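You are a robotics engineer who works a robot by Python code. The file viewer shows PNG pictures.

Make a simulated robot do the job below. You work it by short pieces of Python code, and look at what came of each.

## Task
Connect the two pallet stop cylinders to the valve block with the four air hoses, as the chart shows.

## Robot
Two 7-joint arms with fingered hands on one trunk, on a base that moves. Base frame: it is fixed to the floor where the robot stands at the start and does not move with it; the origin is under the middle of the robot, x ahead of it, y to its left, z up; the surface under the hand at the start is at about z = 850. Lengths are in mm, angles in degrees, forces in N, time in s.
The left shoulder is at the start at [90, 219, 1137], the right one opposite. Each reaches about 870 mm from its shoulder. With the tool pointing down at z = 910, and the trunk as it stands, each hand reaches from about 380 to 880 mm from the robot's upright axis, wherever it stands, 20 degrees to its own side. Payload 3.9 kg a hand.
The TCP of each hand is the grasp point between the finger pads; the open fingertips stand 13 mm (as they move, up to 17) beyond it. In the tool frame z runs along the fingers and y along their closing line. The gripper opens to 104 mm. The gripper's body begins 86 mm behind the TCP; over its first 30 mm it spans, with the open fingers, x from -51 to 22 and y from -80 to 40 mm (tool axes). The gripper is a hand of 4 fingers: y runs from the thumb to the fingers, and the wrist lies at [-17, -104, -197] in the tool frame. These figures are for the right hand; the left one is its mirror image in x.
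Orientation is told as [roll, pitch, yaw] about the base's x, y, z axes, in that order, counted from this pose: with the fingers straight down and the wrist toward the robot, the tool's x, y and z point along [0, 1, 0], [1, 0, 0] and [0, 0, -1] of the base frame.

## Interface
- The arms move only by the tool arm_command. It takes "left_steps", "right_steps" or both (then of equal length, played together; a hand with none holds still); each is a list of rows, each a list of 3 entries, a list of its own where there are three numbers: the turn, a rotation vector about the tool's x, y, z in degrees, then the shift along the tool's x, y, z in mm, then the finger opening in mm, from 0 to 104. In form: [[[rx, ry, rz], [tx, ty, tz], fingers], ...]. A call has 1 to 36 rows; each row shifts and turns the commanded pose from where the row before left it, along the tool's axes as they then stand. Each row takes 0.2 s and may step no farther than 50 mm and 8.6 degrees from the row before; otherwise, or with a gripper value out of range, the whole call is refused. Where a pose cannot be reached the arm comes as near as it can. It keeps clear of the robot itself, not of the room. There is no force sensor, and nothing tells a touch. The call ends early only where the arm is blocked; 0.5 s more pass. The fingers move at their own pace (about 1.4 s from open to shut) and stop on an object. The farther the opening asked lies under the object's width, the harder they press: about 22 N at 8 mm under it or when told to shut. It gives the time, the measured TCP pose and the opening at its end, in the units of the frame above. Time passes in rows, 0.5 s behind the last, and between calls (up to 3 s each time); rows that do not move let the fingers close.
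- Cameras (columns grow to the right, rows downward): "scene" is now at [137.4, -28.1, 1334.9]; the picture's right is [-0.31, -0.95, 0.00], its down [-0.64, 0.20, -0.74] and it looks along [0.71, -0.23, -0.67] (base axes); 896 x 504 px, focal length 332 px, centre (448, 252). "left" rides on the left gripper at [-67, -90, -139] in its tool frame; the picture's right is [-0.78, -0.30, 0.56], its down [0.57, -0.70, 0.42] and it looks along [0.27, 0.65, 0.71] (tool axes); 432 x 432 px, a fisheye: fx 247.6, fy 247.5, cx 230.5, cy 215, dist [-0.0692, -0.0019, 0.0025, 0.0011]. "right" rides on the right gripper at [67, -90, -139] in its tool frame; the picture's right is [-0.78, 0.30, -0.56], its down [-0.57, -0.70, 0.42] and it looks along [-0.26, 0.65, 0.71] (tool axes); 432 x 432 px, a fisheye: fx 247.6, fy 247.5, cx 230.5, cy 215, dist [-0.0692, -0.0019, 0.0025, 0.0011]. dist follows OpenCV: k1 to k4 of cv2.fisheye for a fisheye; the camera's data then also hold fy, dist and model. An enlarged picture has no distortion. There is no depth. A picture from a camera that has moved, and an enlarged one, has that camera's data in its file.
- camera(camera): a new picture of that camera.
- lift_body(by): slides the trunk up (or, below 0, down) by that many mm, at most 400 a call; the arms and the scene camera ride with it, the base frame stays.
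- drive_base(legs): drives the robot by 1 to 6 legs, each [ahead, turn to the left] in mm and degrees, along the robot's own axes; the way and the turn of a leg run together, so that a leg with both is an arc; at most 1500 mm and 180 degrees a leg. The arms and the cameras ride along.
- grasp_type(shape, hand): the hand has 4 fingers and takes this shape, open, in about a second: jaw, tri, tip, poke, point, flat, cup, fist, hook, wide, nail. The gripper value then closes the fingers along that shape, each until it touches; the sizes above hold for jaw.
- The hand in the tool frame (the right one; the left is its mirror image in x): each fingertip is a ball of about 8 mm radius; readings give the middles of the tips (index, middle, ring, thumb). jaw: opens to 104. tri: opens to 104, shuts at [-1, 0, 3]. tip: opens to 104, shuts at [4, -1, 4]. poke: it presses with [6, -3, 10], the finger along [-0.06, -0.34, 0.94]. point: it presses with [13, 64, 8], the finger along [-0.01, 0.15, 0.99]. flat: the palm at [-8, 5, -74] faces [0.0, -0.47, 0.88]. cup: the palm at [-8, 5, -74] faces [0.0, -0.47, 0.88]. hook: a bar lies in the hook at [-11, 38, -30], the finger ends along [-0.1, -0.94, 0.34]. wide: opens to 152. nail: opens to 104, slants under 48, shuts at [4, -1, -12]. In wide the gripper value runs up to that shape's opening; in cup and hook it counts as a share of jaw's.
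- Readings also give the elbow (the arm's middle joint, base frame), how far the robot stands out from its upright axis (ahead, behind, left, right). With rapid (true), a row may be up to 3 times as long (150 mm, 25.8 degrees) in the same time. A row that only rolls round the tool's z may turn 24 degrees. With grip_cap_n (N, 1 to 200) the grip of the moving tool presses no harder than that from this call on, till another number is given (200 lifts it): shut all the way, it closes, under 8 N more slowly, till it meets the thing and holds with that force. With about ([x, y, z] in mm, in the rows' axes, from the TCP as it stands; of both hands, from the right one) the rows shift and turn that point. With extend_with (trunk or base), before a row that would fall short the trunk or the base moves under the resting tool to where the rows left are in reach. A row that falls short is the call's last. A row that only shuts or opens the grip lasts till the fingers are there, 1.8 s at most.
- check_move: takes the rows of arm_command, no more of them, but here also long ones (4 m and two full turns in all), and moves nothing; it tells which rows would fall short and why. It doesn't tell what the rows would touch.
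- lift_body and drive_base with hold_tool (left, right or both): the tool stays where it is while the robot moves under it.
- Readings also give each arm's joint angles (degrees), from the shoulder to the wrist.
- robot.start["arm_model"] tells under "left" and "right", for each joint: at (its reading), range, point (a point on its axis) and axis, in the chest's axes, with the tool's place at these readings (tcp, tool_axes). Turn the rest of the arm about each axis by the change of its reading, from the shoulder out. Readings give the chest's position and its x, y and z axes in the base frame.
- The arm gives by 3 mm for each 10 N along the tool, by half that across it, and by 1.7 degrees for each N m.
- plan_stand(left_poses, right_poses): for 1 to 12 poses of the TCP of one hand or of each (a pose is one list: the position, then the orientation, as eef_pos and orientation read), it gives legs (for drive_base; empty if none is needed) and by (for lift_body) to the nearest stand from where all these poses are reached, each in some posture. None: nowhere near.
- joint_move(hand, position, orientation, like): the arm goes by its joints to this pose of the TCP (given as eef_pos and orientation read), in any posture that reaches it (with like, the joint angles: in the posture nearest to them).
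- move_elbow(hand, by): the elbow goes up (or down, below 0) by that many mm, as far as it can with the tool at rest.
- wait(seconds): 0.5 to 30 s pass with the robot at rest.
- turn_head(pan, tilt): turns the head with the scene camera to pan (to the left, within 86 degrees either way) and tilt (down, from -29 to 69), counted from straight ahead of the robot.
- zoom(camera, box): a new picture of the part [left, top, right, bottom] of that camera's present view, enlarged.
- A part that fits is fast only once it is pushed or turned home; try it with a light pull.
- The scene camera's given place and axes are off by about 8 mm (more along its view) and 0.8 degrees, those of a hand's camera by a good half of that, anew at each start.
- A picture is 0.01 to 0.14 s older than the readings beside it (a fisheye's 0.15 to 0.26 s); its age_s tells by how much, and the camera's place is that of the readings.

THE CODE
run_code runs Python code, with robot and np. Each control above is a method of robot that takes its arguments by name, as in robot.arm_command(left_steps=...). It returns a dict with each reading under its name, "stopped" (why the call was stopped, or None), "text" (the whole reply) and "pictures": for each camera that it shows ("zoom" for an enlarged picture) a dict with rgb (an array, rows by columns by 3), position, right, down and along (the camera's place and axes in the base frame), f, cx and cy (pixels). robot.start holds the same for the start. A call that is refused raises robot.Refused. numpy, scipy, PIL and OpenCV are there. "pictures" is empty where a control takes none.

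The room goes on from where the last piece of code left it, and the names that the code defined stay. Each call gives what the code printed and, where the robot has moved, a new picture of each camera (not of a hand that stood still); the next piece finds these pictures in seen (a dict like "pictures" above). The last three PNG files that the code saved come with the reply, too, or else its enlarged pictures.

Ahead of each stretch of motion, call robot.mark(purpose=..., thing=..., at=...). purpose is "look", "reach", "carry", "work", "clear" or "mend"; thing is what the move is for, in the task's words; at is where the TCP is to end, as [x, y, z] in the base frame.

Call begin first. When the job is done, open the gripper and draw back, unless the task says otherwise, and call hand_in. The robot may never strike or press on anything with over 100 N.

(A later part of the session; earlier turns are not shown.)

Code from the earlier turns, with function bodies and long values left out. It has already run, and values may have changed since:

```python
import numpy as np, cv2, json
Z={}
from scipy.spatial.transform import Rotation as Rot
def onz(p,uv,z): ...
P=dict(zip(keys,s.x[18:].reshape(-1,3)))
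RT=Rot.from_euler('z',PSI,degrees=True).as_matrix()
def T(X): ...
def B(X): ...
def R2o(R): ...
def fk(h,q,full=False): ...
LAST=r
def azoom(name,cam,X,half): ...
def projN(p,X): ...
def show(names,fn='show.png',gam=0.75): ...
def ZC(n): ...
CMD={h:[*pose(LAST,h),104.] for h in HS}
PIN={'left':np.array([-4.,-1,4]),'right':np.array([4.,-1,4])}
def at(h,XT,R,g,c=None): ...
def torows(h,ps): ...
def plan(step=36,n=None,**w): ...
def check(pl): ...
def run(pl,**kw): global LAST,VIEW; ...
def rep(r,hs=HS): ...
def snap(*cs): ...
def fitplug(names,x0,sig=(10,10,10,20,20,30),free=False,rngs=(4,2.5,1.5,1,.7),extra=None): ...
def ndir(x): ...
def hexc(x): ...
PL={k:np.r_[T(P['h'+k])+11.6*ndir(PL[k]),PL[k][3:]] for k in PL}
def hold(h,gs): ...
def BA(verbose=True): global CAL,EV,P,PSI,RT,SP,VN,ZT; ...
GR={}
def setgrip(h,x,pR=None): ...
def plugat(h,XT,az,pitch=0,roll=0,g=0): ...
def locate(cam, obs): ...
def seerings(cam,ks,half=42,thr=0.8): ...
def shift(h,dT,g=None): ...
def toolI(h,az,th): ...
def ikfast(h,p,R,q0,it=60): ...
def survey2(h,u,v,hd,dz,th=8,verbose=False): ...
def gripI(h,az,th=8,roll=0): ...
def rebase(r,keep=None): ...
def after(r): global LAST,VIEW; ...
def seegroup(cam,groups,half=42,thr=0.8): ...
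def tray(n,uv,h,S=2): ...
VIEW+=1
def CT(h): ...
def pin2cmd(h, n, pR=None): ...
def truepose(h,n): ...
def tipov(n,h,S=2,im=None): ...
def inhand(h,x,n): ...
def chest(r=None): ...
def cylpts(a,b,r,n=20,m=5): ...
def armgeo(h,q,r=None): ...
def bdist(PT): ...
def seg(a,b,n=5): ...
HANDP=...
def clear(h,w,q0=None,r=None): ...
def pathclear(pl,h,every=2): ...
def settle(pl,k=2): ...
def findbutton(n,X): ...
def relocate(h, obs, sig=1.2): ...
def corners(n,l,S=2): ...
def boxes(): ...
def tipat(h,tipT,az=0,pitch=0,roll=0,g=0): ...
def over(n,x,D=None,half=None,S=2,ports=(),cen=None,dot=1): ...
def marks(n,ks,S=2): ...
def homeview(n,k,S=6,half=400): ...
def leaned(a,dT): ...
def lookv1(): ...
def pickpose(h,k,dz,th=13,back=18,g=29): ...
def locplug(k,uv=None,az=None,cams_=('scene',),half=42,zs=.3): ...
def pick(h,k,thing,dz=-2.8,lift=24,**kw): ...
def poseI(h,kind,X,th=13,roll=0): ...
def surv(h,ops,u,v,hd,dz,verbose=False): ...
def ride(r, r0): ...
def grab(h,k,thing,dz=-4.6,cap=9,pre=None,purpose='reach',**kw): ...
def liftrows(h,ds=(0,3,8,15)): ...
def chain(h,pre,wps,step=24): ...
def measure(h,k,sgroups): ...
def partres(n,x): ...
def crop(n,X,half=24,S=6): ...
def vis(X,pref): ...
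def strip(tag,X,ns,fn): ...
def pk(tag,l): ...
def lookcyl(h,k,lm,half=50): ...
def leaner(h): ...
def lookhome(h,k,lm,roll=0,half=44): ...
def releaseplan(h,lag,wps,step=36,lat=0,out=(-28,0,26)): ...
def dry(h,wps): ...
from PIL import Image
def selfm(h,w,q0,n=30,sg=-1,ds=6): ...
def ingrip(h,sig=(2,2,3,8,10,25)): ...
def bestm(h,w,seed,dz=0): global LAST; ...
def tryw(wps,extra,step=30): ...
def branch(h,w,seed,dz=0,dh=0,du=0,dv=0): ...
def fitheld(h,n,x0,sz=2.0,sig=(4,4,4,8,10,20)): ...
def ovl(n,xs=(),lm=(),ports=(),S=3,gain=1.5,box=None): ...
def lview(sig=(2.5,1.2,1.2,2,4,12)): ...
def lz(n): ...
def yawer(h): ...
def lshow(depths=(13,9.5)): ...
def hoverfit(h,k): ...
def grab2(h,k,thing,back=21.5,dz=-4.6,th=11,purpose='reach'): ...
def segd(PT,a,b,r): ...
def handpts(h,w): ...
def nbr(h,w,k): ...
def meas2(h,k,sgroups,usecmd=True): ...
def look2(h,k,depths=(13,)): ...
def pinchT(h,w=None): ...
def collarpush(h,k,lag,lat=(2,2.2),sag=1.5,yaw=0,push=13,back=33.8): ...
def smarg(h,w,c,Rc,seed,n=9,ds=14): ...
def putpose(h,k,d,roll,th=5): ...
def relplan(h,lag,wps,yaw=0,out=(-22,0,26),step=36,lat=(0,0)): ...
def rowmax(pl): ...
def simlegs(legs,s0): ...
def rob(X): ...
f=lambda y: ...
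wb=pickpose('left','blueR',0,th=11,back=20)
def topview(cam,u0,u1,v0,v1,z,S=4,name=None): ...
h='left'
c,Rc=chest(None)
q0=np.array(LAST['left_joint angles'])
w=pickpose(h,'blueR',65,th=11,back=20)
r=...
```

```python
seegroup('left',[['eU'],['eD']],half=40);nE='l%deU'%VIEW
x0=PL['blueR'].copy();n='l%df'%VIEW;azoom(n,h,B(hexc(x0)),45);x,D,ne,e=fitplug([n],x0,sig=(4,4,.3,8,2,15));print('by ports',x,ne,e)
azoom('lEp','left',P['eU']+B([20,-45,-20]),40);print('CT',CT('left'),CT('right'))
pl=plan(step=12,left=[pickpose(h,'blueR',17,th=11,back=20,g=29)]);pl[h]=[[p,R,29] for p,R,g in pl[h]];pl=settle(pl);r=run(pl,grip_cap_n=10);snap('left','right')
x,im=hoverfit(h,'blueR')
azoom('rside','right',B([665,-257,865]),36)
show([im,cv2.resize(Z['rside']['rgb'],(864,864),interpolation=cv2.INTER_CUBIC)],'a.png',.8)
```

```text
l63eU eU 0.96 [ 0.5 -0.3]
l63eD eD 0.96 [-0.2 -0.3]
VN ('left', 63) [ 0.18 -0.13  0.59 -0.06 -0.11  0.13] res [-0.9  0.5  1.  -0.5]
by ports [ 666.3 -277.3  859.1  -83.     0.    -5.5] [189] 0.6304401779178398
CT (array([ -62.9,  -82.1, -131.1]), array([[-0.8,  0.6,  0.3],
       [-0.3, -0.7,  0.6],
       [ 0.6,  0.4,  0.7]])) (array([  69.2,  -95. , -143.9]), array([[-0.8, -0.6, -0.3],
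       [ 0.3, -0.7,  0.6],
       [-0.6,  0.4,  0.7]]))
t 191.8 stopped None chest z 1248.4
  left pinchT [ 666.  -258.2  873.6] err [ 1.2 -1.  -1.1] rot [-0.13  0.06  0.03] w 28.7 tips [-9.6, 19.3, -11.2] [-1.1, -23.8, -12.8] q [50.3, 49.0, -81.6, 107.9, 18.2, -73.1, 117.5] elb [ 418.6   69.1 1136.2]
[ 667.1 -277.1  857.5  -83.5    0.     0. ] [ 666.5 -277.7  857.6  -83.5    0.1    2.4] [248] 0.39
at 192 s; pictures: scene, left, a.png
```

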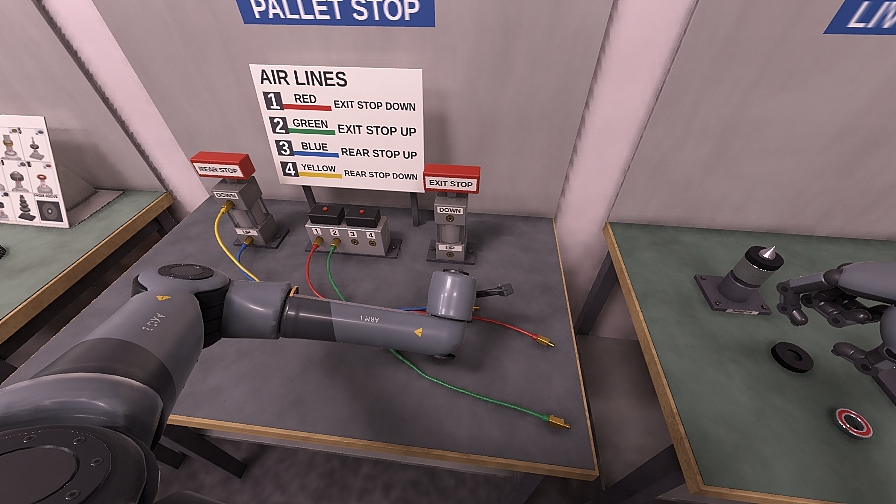

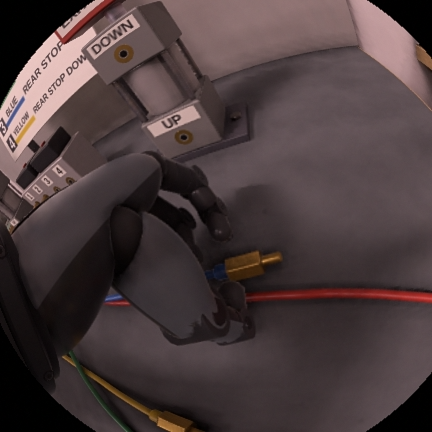

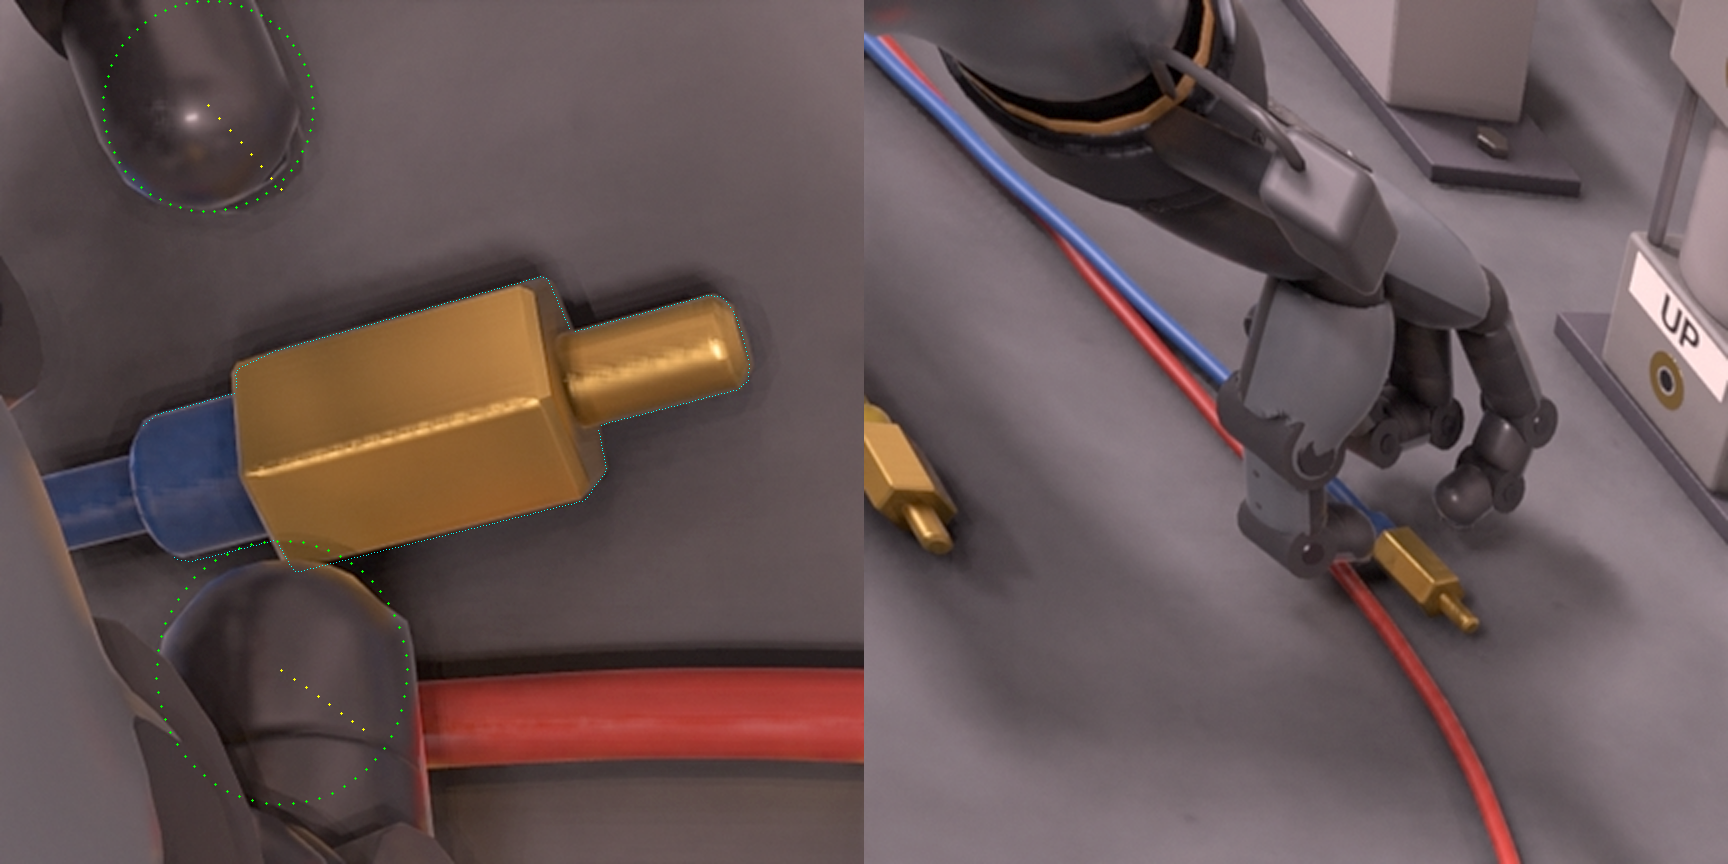

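```python
PL['blueR']=np.r_[x[:4],0,0];xb0=PL['blueR'].copy()
def ppose(h,x_,dz,back=20,th=11,g=29):
    c=x_[:3]-back*ndir(x_);sg=1 if h=='right' else -1
    return at(h,[c[0],c[1],ZT+8+dz],gripI(h,x_[3]-14*sg,th,-0.5*sg),g)
ws=[ppose(h,xb0+[0,0,0,0,0,0],11.5,18.5),ppose(h,xb0+[2,0,0,0,0,0],9.6,18),ppose(h,xb0+[8,0.5,0,0,0,0],9.3,18)]
ws+=[ppose(h,xb0+[d,d*.09,0,(d-6)*.2,0,0],9.3,18) for d in (15,22,29,35,40,43)]
pl=settle({h:ws});rowmax(pl);print(clear(h,ws[-1])[2:])
robot.mark(purpose='work',thing='slide the blue right plug clear of the red hose',at=list(ws[-1][0]))
r=run(pl);snap('left','right')
PL['blueR']=xb0+[37,3,0,7,0,0];n='l%df'%VIEW;azoom(n,h,B(hexc(PL['blueR'])),50);pin2cmd(h,n)
best=None
for da in (0,-8,8):
  for dv in (0,-3,3):
    y=PL['blueR']+[0,dv,0,da,0,0];o=fitplug([n],y,sig=(4,4,.4,8,2,25),rngs=(5,3,1.5,1,.7))
    if best is None or sum(o[2])>sum(best[2]):best=o
x=best[0];print(x,best[2:]);inhand(h,x,n)
azoom('rside','right',B([700,-257,865]),36)
show([tipov(n,h,im=over(n,x,half=432)),cv2.resize(Z['rside']['rgb'],(864,864),interpolation=cv2.INTER_CUBIC)],'a.png',.8)
```

```text
left 11 max turn 1.8 shift 6.5
('arm', (140.7, 'eup'), 'cam', (161.4, 'eup'), 'hand', (53.2, 'elo'))
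t 194.1 stopped None chest z 1250.9
  left pinchT [ 706.2 -254.2  866.7] err [ 1.   2.2 -0.3] rot [-0.09 -0.05  0.12] w 29.2 tips [-8.8, 20.8, -11.8] [-1.1, -23.8, -12.8] q [51.9, 43.4, -80.2, 97.7, 21.1, -74.3, 119.5] elb [ 431.    47.3 1130.8]
[ 699.8 -267.1  857.3  -72.     0.2    0.4] ([151], np.float64(0.35522516586607744))
  tips in plug frame [array([-7.4, 30.6, 10. ]), array([ -7.3, -14.7,   9.1])] origin in tool [ -8.9 -10.7  -1.9] dir [-0.968 -0.172  0.183] roll 0.4
at 194 s; pictures: scene, left, a.png
```

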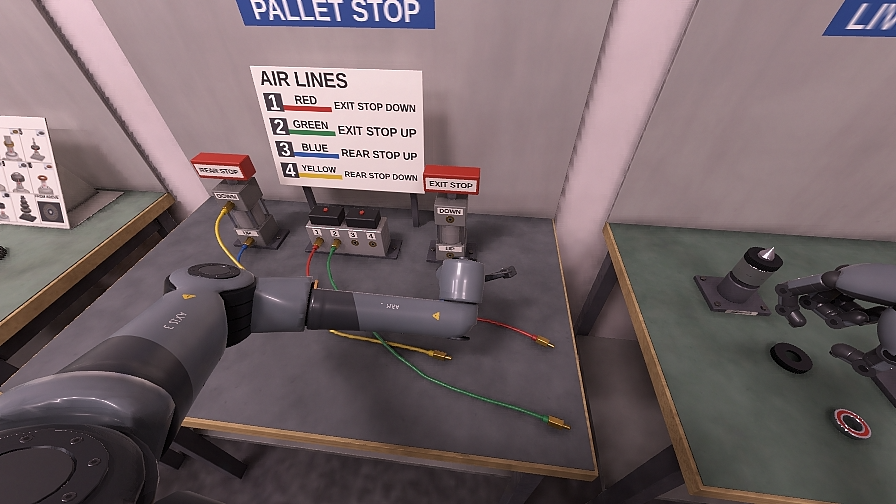

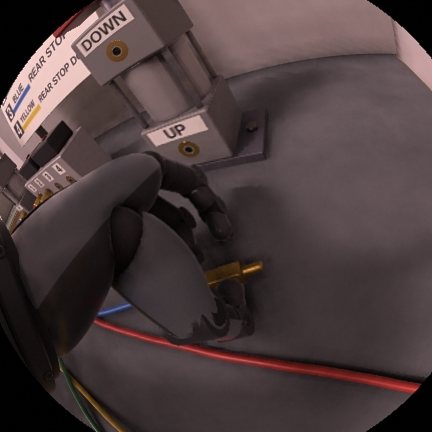

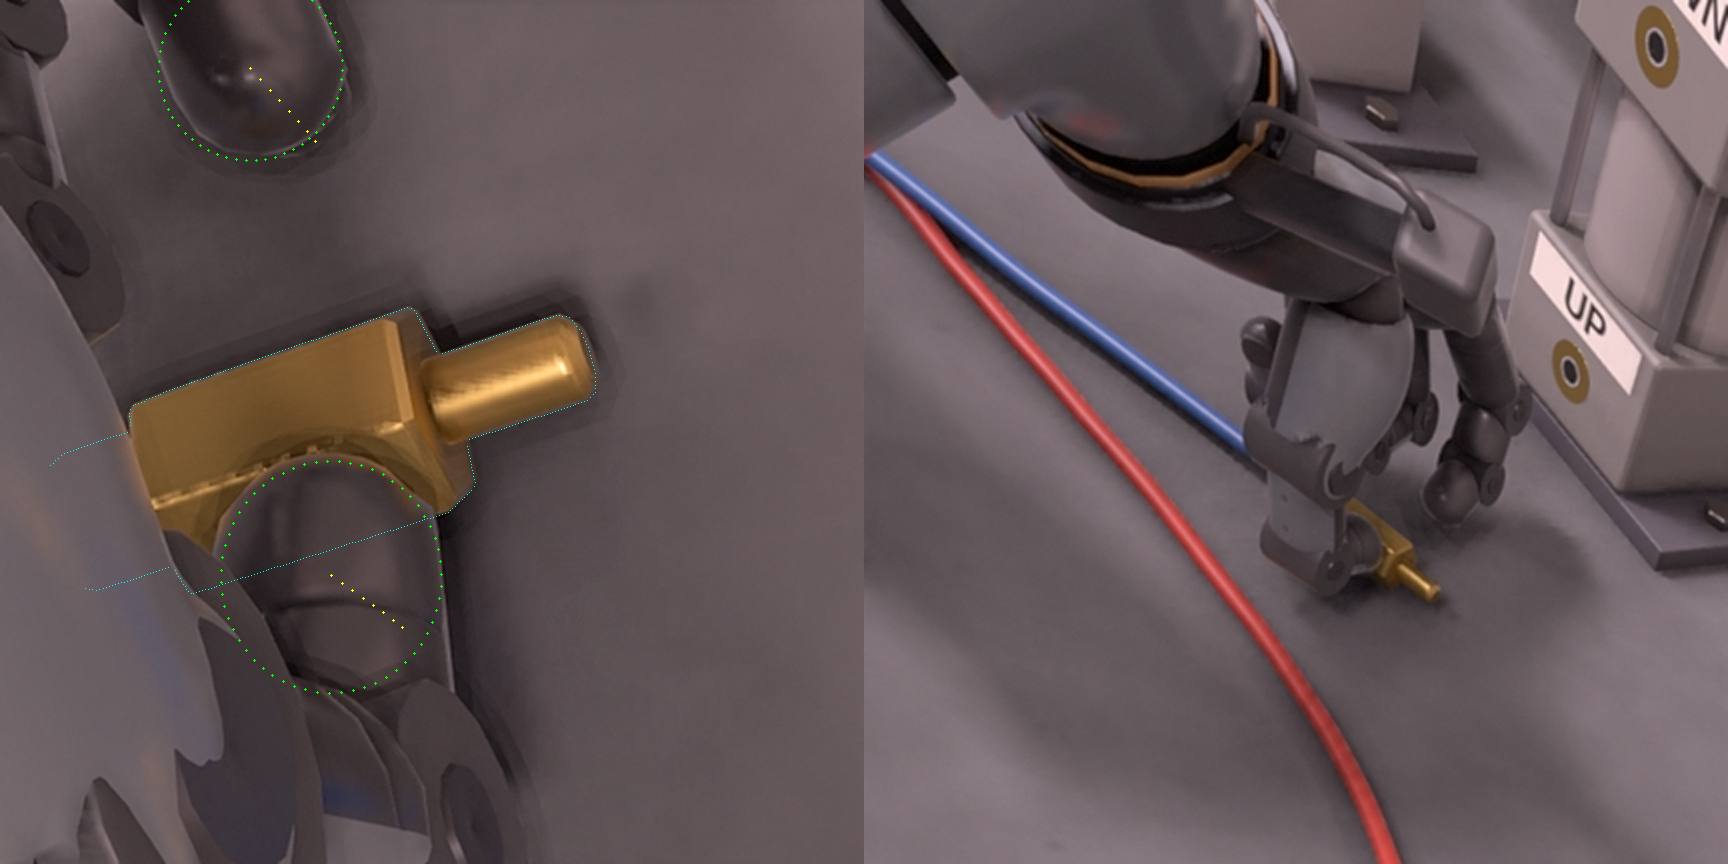

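```python
PL['blueR']=np.r_[x[:4],0,0]
def grab3(h,k,thing,back=21,dz=-4.4,th=11,purpose='reach',pre=None,off=(0,0,0,0),g=29):
    x_=PL[k]+np.r_[off,0,0]
    w1=ppose(h,x_,13,back,th,g);w2=ppose(h,x_,dz,back,th,g)
    pl=plan(step=11,**{h:(pre if pre is not None else [w1])+[w2]});p,R,_=w2
    pl[h]+=[[p,R,g-1],[p,R,0],[p,R,0],[p,R,0]]
    robot.mark(purpose=purpose,thing=thing,at=list(p));r=run(pl,grip_cap_n=20);snap(h)
    x0=PL[k].copy();x0[2]-=4.2;sg=1 if h=='right' else -1;x0[3]+=4*sg;n='%s%df'%(h[0],VIEW);azoom(n,h,B(x0[:3]-8*ndir(x0)),45);pin2cmd(h,n);best=None
    for dr in (0,-15,15):
        y=x0.copy();y[5]=dr;o=fitplug([n],y,sig=(2,2,2,8,10,20))
        if best is None or sum(o[2])/o[3]**.3>sum(best[2])/best[3]**.3:best=o
    x,D,ne,e=best;print(x,ne,round(e,2));inhand(h,x,n);setgrip(h,x)
    show([tipov(n,h,im=over(n,x,half=432))],'a.png',.6);return x
off=(2,0.6,0,-2.5)
x=grab3(h,'blueR','blue hose, right plug',back=20.5,pre=[ppose(h,PL['blueR']+[3.5,1,0,-3,0,0],8.5,18)],off=off,g=28)
```

```text
t 196.6 stopped None chest z 1251.4
  left pinchT [ 696.6 -248.   857.8] err [ 0.4 -1.3  4.5] rot [-0.26 -0.15 -0.06] w 16.3 tips [-7.5, 13.0, -15.0] [-0.1, -14.2, -14.7] q [49.9, 43.8, -80.4, 98.3, 19.1, -74.5, 121.4] elb [ 426.    50.8 1128.2]
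[ 700.9 -262.8  853.7  -76.5    0.9   -7.4] [236] 0.52
  tips in plug frame [array([-17.6,  13.3,   3. ]), array([-17. , -14.8,   1.1])] origin in tool [-20.   -4.7  -9.9] dir [-0.947 -0.275  0.165] roll -7.4
at 197 s; pictures: scene, left, a.png
```

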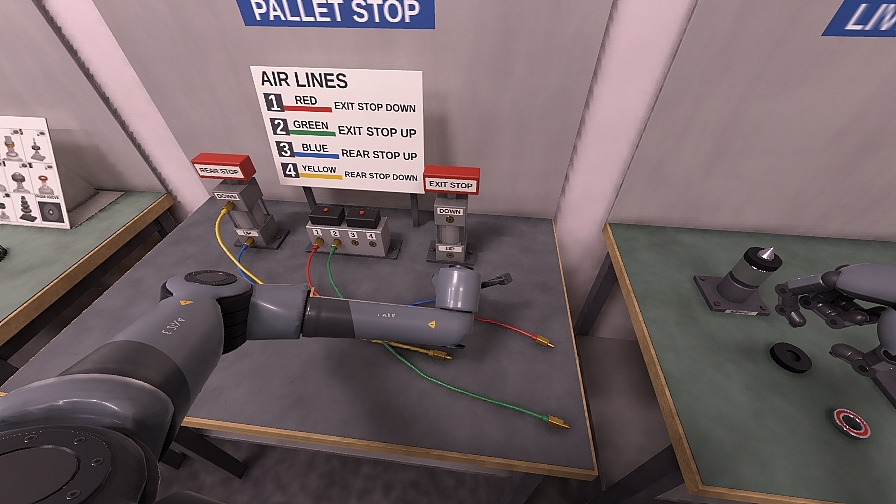

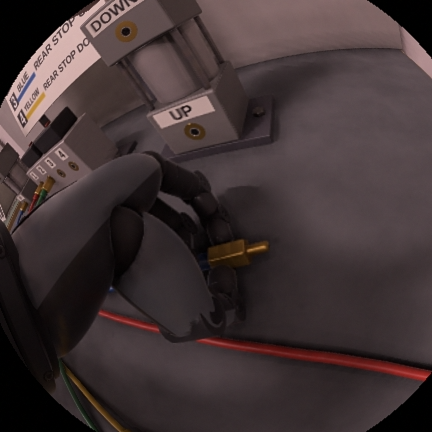

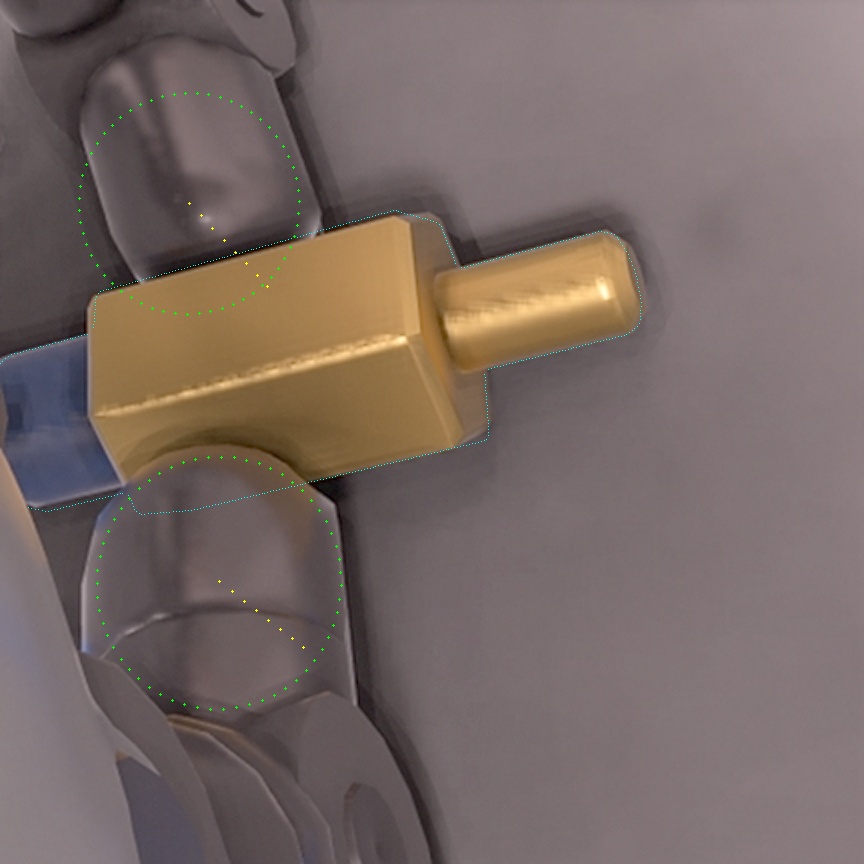

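```python
robot.mark(purpose='carry',thing='blue hose, right plug to valve port 3',at=list(putpose(h,'v3',18,8)[0]))
r=run(settle({h:liftrows(h,(1.5,3.5,6,9))}),grip_cap_n=20);snap(h);x=ingrip(h)
```

```text
t 197.9 stopped None chest z 1250.7
  left pinchT [ 696.6 -246.6  862.7] err [0.3 0.1 0.4] rot [-0.09 -0.05 -0.16] w 14.4 tips [-8.2, 13.5, -12.6] [-1.0, -15.2, -14.4] q [51.2, 44.8, -80.9, 99.7, 20.4, -75.2, 121.6] elb [ 429.2   48.6 1131.1]
[ 701.4 -263.1  859.4  -73.9    0.2    5.3] [234] 0.54
  tips in plug frame [array([-16.5,  14.5,   3.9]), array([-17.1, -15.2,   4. ])] origin in tool [-20.   -4.4  -6.6] dir [-0.956 -0.231  0.181] roll 5.3
at 198 s; pictures: scene, left, a.png
```

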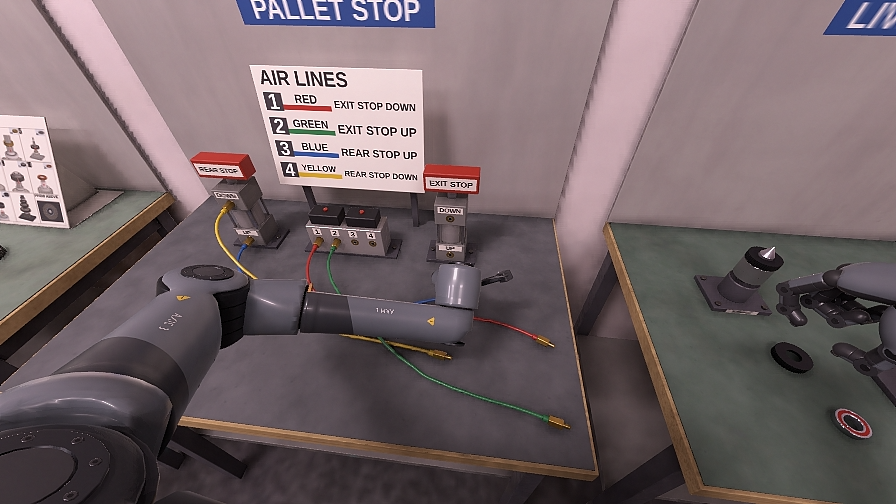

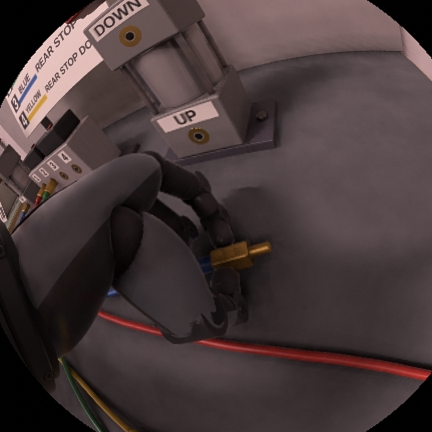

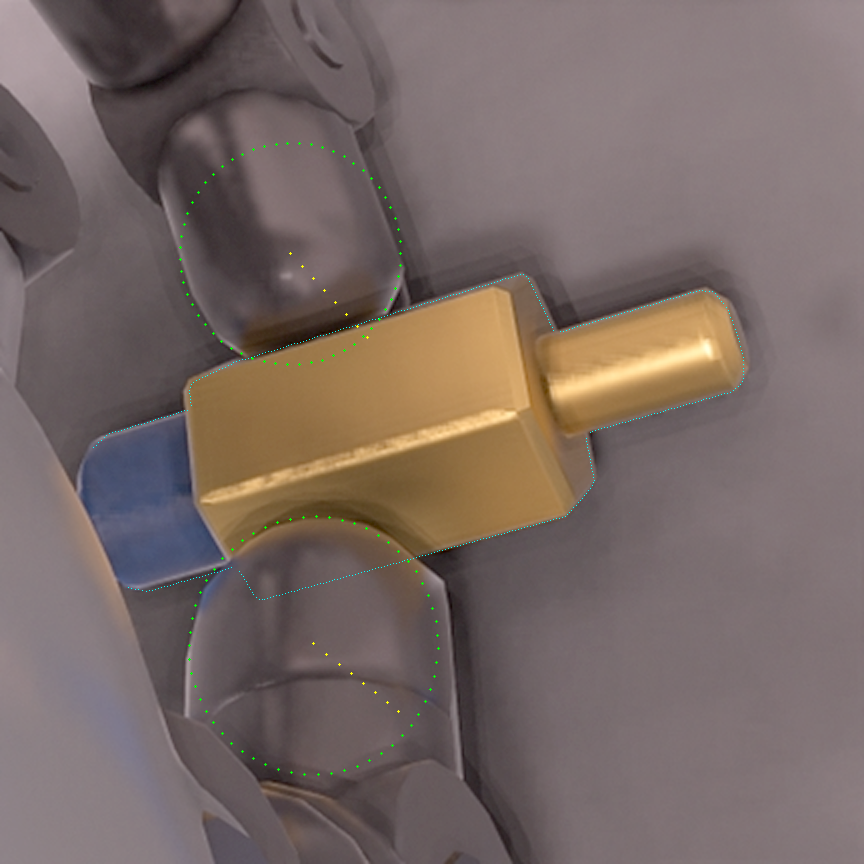

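```python
PL['blueR']=np.r_[x[:2],857.4,x[3],0,0];xb=PL['blueR']+[-2.6,-.8,0,0,0,0]
def ppose(h,x_,dz,back=20,th=11,g=29,roll=-.5):
    c=x_[:3]-back*ndir(x_);sg=1 if h=='right' else -1
    return at(h,[c[0],c[1],ZT+8+dz],gripI(h,x_[3]-14*sg,th,roll*sg),g)
ws=[shift(h,[0,0,-2.5],0),shift(h,[0,0,-3],25),ppose(h,xb,1.5,20,g=25,roll=.5),ppose(h,xb,-1.5,20,g=25,roll=1),ppose(h,xb,-4,20,g=25,roll=1),ppose(h,xb,-4,20,g=25,roll=1),ppose(h,xb,-4,20,g=0,roll=1),ppose(h,xb,-4,20,g=0,roll=1)]
robot.mark(purpose='mend',thing='pinch the blue right plug anew',at=list(ws[-1][0]))
r=run({h:ws},grip_cap_n=10);snap(h)
x0=PL['blueR']+[-2,0,-4,-3,0,0];setgrip(h,x0);x=ingrip(h)
```

```text
t 201.0 stopped None chest z 1250.7
  left pinchT [ 693.4 -246.   856.9] err [ 0.2 -1.3  3.3] rot [ 0.01 -0.22  0.09] w 17.3 tips [-7.3, 12.7, -11.5] [-1.3, -19.3, -13.9] q [50.5, 44.8, -80.4, 99.5, 21.3, -74.9, 121.7] elb [ 427.6   53.1 1128. ]
[ 697.5 -263.8  852.2  -74.5    0.     3.4] [239] 0.38
  tips in plug frame [array([-19.6,  14.9,   0.8]), array([-17.7, -17.6,   2.6])] origin in tool [-22.   -6.7  -7.4] dir [-0.949 -0.253  0.188] roll 3.4
at 201 s; pictures: scene, left, a.png
```

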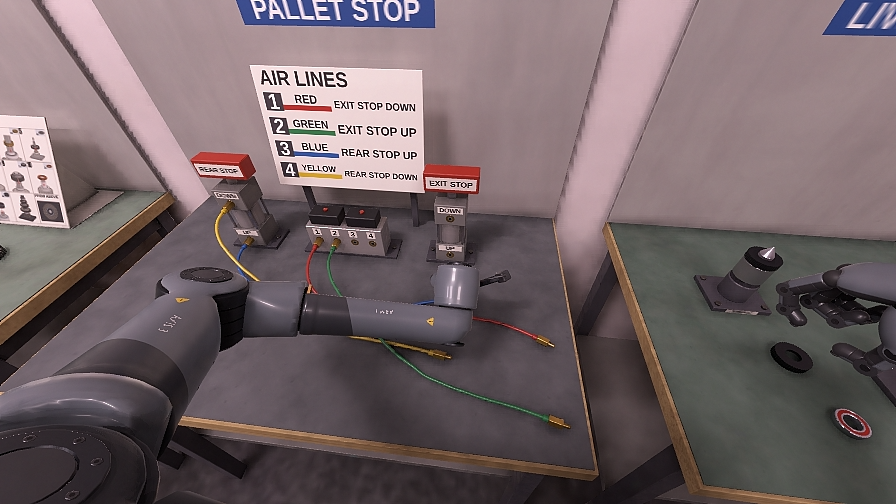

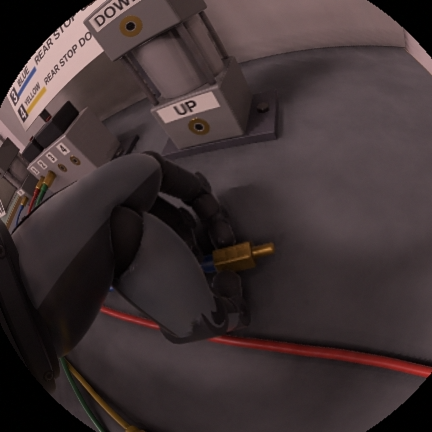

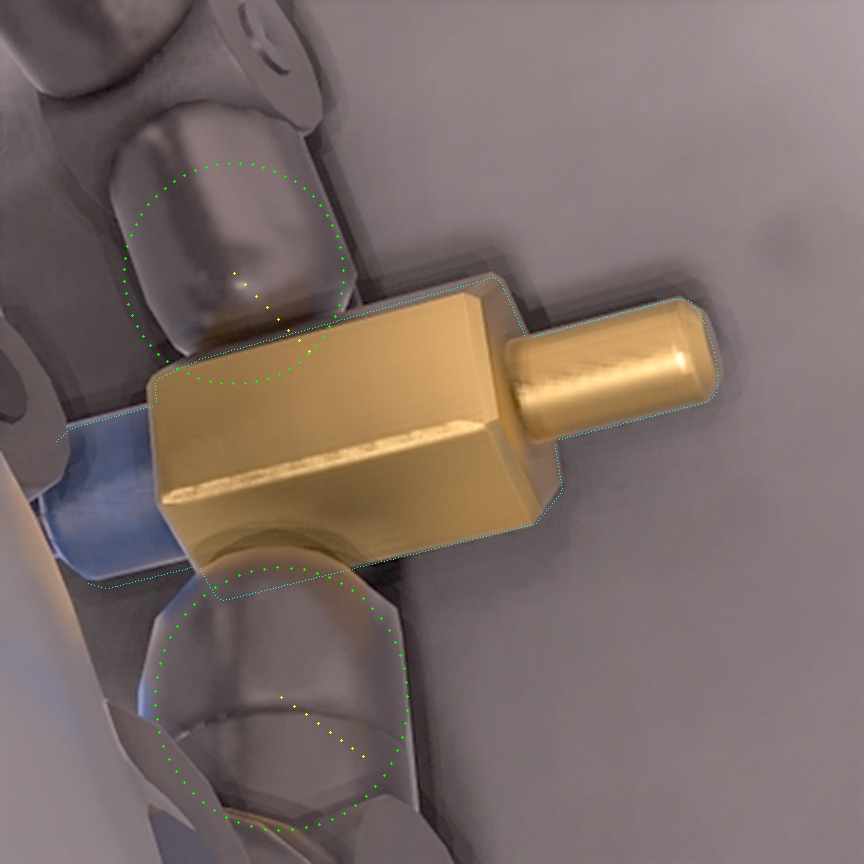

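```python
setgrip(h,x);r=run({h:hold(h,[0,0])},grip_cap_n=20);snap(h);x=ingrip(h)
```

```text
t 201.9 stopped None chest z 1249.8
  left pinchT [ 694.5 -247.4  856.9] err [ 1.3 -2.7  3.3] rot [-0.04 -0.14  0.09] w 10.8 tips [-7.4, 9.9, -12.7] [1.0, -14.5, -13.7] q [50.5, 44.7, -80.3, 99.5, 21.4, -75.0, 121.7] elb [ 424.9   51.8 1127.8]
[ 695.8 -262.8  852.5  -79.6   -1.9   16.8] [253] 0.5
  tips in plug frame [array([-18.8,  12. ,   1.1]), array([-18.4, -13.8,   0.9])] origin in tool [-20.3  -7.7  -8.1] dir [-0.916 -0.337  0.219] roll 16.8
at 202 s; pictures: scene, left, a.png
```

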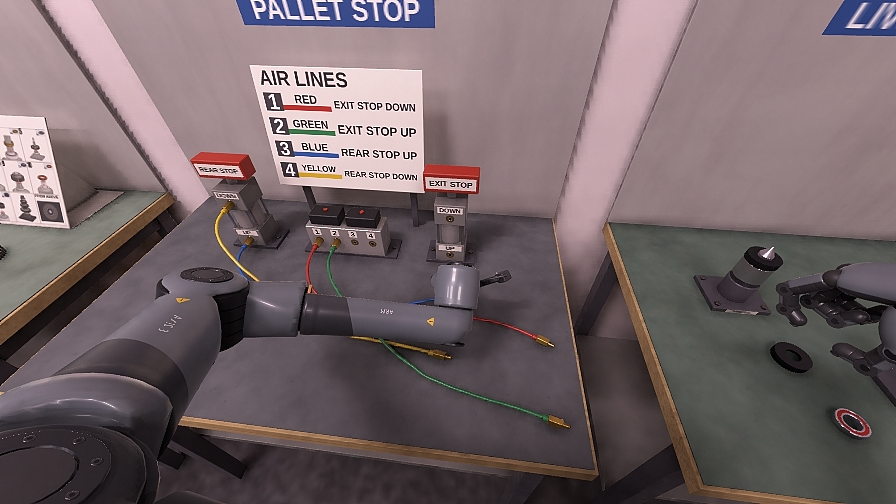

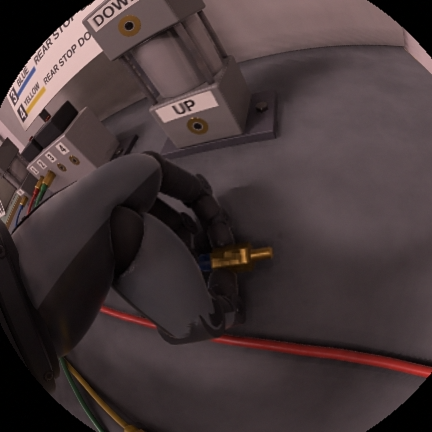

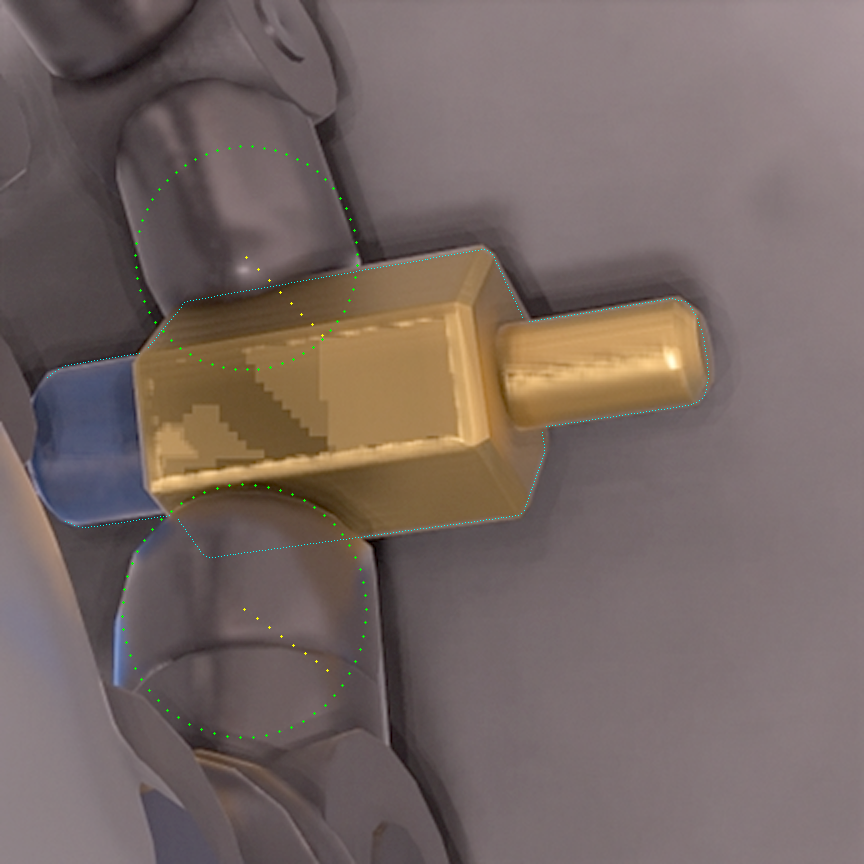

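```python
snap('scene','right');seegroup('scene',[['v3','v4'],['eD']]);seegroup('right',[['eU','eD']],half=36)
azoom('hs','scene',B([720,60,870]),70);azoom('hr','right',B([720,60,870]),40)
def cmask(rgb,col):
    r_,g_,b_=[rgb[...,i].astype(float)+1 for i in range(3)]
    return {'green':(g_/r_>1.15)&(g_/b_>1.1),'red':(r_/g_>1.9)&(r_/b_>1.8),'blue':(b_/r_>1.45),'yellow':(r_/b_>2.3)&(g_/r_>.68)}[col]
def hose3d(ns,col,u0,u1,v0,v1,zmax=1010,ds=4):
    U,V,W=np.meshgrid(np.arange(u0,u1,2.),np.arange(v0,v1,2.),np.arange(ZT+3,zmax,2.),indexing='ij');PT=np.c_[U.ravel(),V.ravel(),W.ravel()];ok=np.ones(len(PT),bool)
    for n in ns:
        m=cmask(Z[n]['rgb'],col);i=np.where(ok)[0];q=projN(ZC(n),PT[i]@RT.T).astype(int);ins=(q[:,0]>=0)&(q[:,1]>=0)&(q[:,0]<m.shape[1])&(q[:,1]<m.shape[0])
        g=np.zeros(len(i),bool);g[ins]=m[q[ins,1],q[ins,0]];ok[i]=g
    return PT[ok]
HG=hose3d(['hs','hr'],'green',620,790,-80,120,930)
for u in range(770,620,-15):
    s=HG[np.abs(HG[:,0]-u)<3]
    if len(s):print(u,s.mean(0).round(0),s.std(0).round(0))
xg=x.copy();xg[4]=4;setgrip(h,xg);p3=T(P['v3'])
for roll in (15,8,0,-8,-16,-25):
    for d in (-27,-2):
        w=plugat(h,p3+[d,0,0],0,0,roll);o=clear(h,w,[70,45,-70,60,70,-100,150]);H_=handpts(h,w);print(roll,d,o[1:],'v2 plug',nbr(h,w,'v2'),'green',round(float(np.linalg.norm(H_[:,None]-HG[None,::5],axis=2).min()),1))
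Image.fromarray(np.hstack([cv2.resize(Z['hs']['rgb'],(1152,648)),cv2.resize(Z['hr']['rgb'],(648,648))])).save('a.png')
```

```text
s69v3 v3 0.96 [ 0.3 -0.2]
s69v3 v4 0.96 [ 0.3 -0.2]
s69eD eD 0.96 [ 0.3 -0.2]
VN ('scene', 69) [-0.23  0.09  0.3  -0.   -0.01  0.01] res [ 0.  -0.   0.1 -0.1 -0.1  0.1]
r69eU eU 0.92 [0.3 0.8]
r69eU eD 0.95 [0.8 0.6]
VN ('right', 69) [-0.03 -0.32 -0.44  0.04  0.02 -0.02] res [ 0.5  0.3 -0.4 -0.3]
Traceback (most recent call last):
  File "code159", line 19, in <module>
    w=plugat(h,p3+[d,0,0],0,0,roll);o=clear(h,w,[70,45,-70,60,70,-100,150]);H_=handpts(h,w);print(roll,d,o[1:],'v2 plug',nbr(h,w,'v2'),'green',round(float(np.linalg.norm(H_[:,None]-HG[None,::5],axis=2).min()),1))
                                                                                                                                                           ~~~~~~~~~~~~~~~~~~~~~~~~~~~~~~~~~~~~~~~~~~~~~~~~~~^^
ValueError: zero-size array to reduction operation minimum which has no identity
at 202 s; pictures: 578_zoom.png, 579_zoom.png, 580_zoom.png
```

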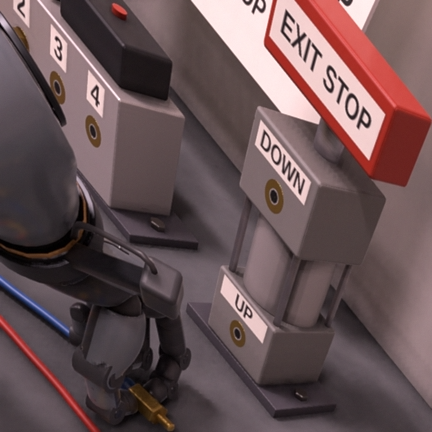

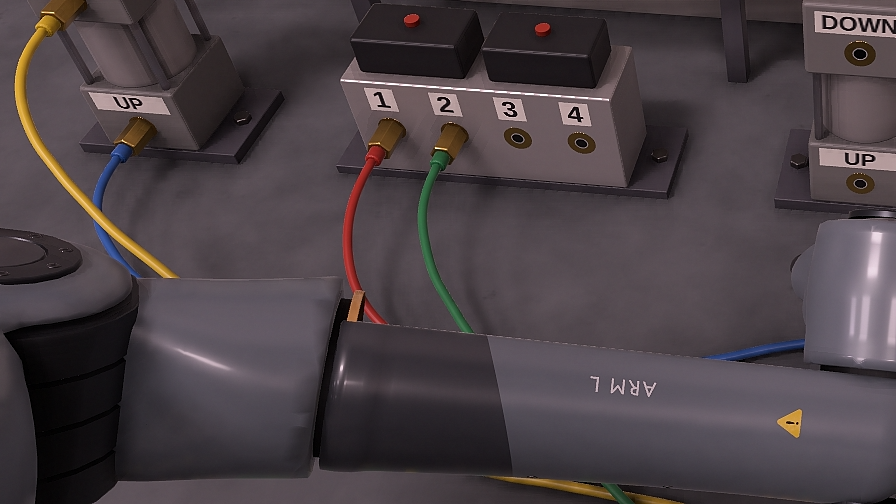

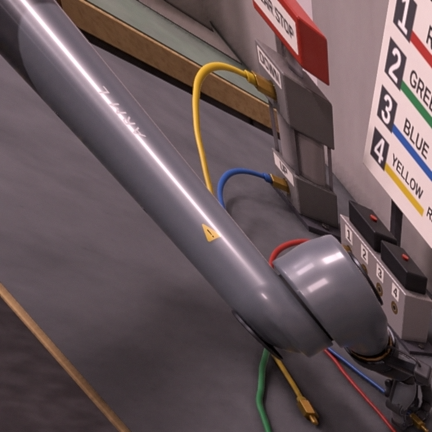

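```python
HG=np.array([T(onz(ZC('hs'),np.array(uv,float),z)) for uv,z in (((438,172),898),((424,215),893),((428,260),884),((450,305),872),((470,332),865))]);print(HG.round(0))
HG=np.concatenate([np.linspace(a,b,12) for a,b in zip(HG[:-1],HG[1:])])
def fingpts(h,w):
    # index, middle, ring and thumb as chains of balls (tool frame of the right hand): centre, radius
    ch=[([8,10,-12],[10,28,-16],8,9),([10,28,-16],[12,38,-40],9,9),([12,38,-40],[12,32,-80],9,10),([0,-15,-14],[0,-40,-20],8,11),([0,-40,-20],[2,-44,-50],11,12),
        ([-11,-2,-56],[-11,15,-38],8,9),([-11,15,-38],[-11,36,-42],9,9),([-11,36,-42],[-11,32,-80],9,10),([-31,-4,-64],[-31,12,-44],8,9),([-31,12,-44],[-33,34,-44],9,9)]
    sg=np.array([1 if h=='right' else -1,1,1]);C=np.concatenate([np.linspace(a,b,8) for a,b,_,_ in ch])*sg;r_=np.concatenate([np.linspace(a,b,8) for _,_,a,b in ch])
    return (w[0]+C@w[1].T)@RT,r_
def fclear(h,w,k):
    C,r_=fingpts(h,w);p=T(P[k]);o=[]
    for a,b,rr in ((0,-23,9),(-23,-33,5.75)):
        A=np.linspace(p+[a,0,0],p+[b,0,0],24);d=C[:,None]-A[None];du=np.maximum(np.maximum(C[:,0]-(p[0]+a),(p[0]+b)-C[:,0]),0);dr=np.maximum(np.linalg.norm(C[:,1:]-p[1:],axis=1)-rr,0);o.append(round(float((np.hypot(du,dr)-r_).min()),1))
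    return o
for roll in (25,15,8,0,-8,-16,-25):
    for d in (-27,-2):
        w=plugat(h,p3+[d,0,0],0,0,-roll);o=clear(h,w,[70,45,-70,60,70,-100,150]);C,r_=fingpts(h,w)
        print('thumb up',roll,d,o[1:],'v2 plug',fclear(h,w,'v2'),'green',round(float((np.linalg.norm(C[:,None]-HG[None],axis=2)-r_[:,None]).min()-3),1))
```

```text
[[767.  78. 898.]
 [731.  75. 893.]
 [700.  62. 884.]
 [675.  41. 872.]
 [660.  24. 865.]]
thumb up 25 -27 (np.float64(0.0), 'arm', (60.9, 'sol'), 'cam', (57.3, 'sol'), 'hand', (22.5, 'valve')) v2 plug [18.7, 9.6] green -4.8
thumb up 25 -2 (np.float64(0.0), 'arm', (50.9, 'sol'), 'cam', (35.7, 'chart1035'), 'hand', (-2.4, 'valve')) v2 plug [-5.5, -7.9] green 0.6
thumb up 15 -27 (np.float64(0.0), 'arm', (57.2, 'sol'), 'cam', (53.5, 'sol'), 'hand', (22.4, 'valve')) v2 plug [18.4, 9.9] green -0.3
thumb up 15 -2 (np.float64(0.0), 'arm', (45.0, 'sol'), 'cam', (35.0, 'chart1035'), 'hand', (-2.5, 'valve')) v2 plug [-4.7, -2.7] green 4.4
thumb up 8 -27 (np.float64(0.0), 'arm', (52.8, 'sol'), 'cam', (48.1, 'sol'), 'hand', (19.7, 'sol')) v2 plug [18.5, 10.4] green 2.1
thumb up 8 -2 (np.float64(0.0), 'arm', (38.8, 'sol'), 'cam', (34.6, 'chart1020'), 'hand', (-2.6, 'valve')) v2 plug [-2.6, 0.2] green 6.8
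thumb up 0 -27 (np.float64(0.0), 'arm', (46.8, 'sol'), 'cam', (40.0, 'sol'), 'hand', (17.0, 'sol')) v2 plug [19.0, 11.4] green 4.8
thumb up 0 -2 (np.float64(0.0), 'arm', (31.9, 'sol'), 'cam', (32.0, 'chart1020'), 'hand', (-2.6, 'valve')) v2 plug [-0.3, 2.8] green 9.2
thumb up -8 -27 (np.float64(0.0), 'arm', (40.7, 'ehead'), 'cam', (34.4, 'sol'), 'hand', (20.4, 'sol')) v2 plug [20.0, 13.2] green 8.3
thumb up -8 -2 (np.float64(0.0), 'arm', (25.4, 'ehead'), 'cam', (29.8, 'chart1005'), 'hand', (-2.7, 'valve')) v2 plug [2.7, 5.8] green 11.9
thumb up -16 -27 (np.float64(0.0), 'arm', (22.9, 'ehead'), 'cam', (33.7, 'sol'), 'hand', (20.1, 'valve')) v2 plug [21.7, 15.8] green 12.3
thumb up -16 -2 (np.float64(0.0), 'arm', (8.2, 'ehead'), 'cam', (26.8, 'chart990'), 'hand', (-3.8, 'valve')) v2 plug [6.3, 9.5] green 15.2
thumb up -25 -27 (np.float64(0.0), 'arm', (10.5, 'eup'), 'cam', (38.1, 'sol'), 'hand', (18.8, 'valve')) v2 plug [24.1, 19.4] green 17.0
thumb up -25 -2 (np.float64(0.0), 'arm', (0.0, 'eup'), 'cam', (25.2, 'chart990'), 'hand', (-5.0, 'valve')) v2 plug [10.8, 14.0] green 19.4
at 202 s; pictures: none, as the robot has not moved
```

```python
wps=[plugat(h,[706,-228,888],-68),plugat(h,[730,-130,902],-38,0,0),plugat(h,[756,-25,903],-10,0,3),plugat(h,p3+[-27,0,0],0,0,5)]
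pl=settle(chain(h,liftrows(h,(1,4,9,15)),wps,step=30));rowmax(pl);check(pl);pathclear(pl,h)
print(robot.check_move(left_steps=torows(h,pl[h][:-2]+[plugat(h,p3+[8,0,0],0,0,5)]))['text'])
```

```text
left 26 max turn 5.9 shift 21.3
every row is in reach
left fingertips at the last pose, as now bent (base frame): [[754.0, -102.0, 904.0], [731.0, -122.0, 941.0], [712.0, -129.0, 946.0], [749.0, -128.0, 901.0]]
clear {'arm': (20.0, 'eup'), 'cam': (22.2, 'eup'), 'hand': (20.1, 'sol')} ik err 0 end q [ 50.  -6.  41.  45. -70. -91. 110.]
every row is in reach
left fingertips at the last pose, as now bent (base frame): [[788.0, -109.0, 904.0], [766.0, -129.0, 941.0], [747.0, -135.0, 946.0], [783.0, -135.0, 901.0]]
at 202 s; pictures: scene
```

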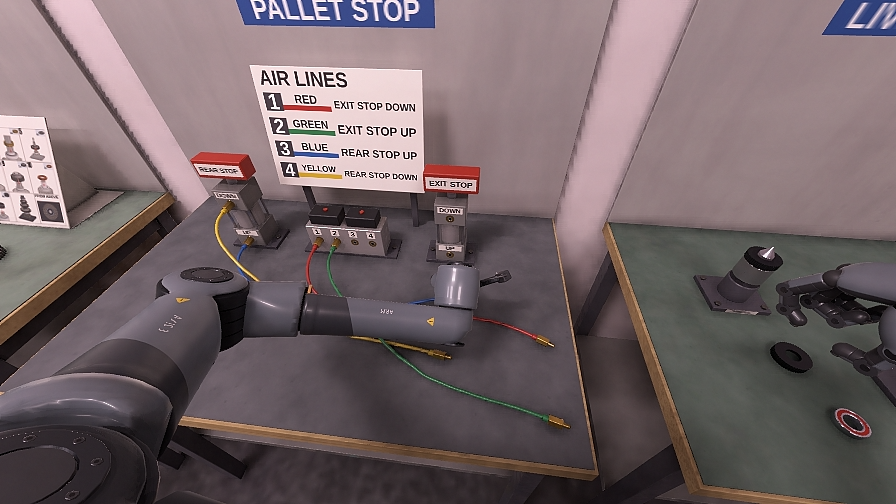

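```python
wps=[plugat(h,[700,-228,888],-70),plugat(h,[712,-130,902],-42,0,0),plugat(h,[738,-25,905],-14,0,1),plugat(h,p3+[-27,0,0],0,0,5)]
pl=settle(chain(h,liftrows(h,(1,4,9,15)),wps,step=28));rowmax(pl);check(pl);pathclear(pl,h,1)
robot.mark(purpose='carry',thing='blue hose, right plug to valve port 3',at=list(plugat(h,p3,0,0,5)[0]))
r=run(pl,grip_cap_n=20);snap(h,'scene','right')
x,n,s_=meas2(h,'v3',None)
azoom('rside','right',B(x[:3]),36);Image.fromarray(ovl('rside',[(x,(0,255,255))],[],['v3','v4'],S=3,gain=1.3)).save('b.png')
```

```text
left 27 max turn 5.5 shift 20.3
every row is in reach
left fingertips at the last pose, as now bent (base frame): [[754.0, -102.0, 904.0], [731.0, -122.0, 941.0], [712.0, -129.0, 946.0], [749.0, -128.0, 902.0]]
clear {'arm': (19.8, 'eup'), 'cam': (36.1, 'sol'), 'hand': (20.1, 'sol')} ik err 0 end q [ 51.  -6.  42.  45. -71. -91. 110.]
t 207.4 stopped None chest z 1249.2
  left pinchT [761.2  33.7 902.7] err [ 1.6 -0.2  0.8] rot [ 0.06 -0.05 -0.04] w 10.7 tips [-8.0, 11.3, -12.3] [-0.4, -16.2, -13.3] q [53.5, 43.5, -63.9, 65.5, 43.3, -106.1, 149.7] elb [ 439.9   42.8 1143.6]
hand cam [778.4  34.6 899.8   2.3  -0.6  21.7] [215] 0.47 tip-port [-13.3   1.8   0.2]
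  tips in plug frame [array([-18.7,  12.7,   3.4]), array([-17.7, -15.7,   0.8])] origin in tool [-21.4  -6.7  -8.2] dir [-0.944 -0.302  0.132] roll 21.7
held fit [779.2  33.3 901.9   2.7  -0.4  19.5] [213] 0.48
  tips in plug frame [array([-19.3,  14.2,   1.4]), array([-18.5, -14.2,  -1.2])] origin in tool [-22.1  -8.  -10.3] dir [-0.947 -0.294  0.129] roll 19.5
tip-port [-12.5   0.6   2.3]
at 207 s; pictures: scene, left, a.png, b.png
```

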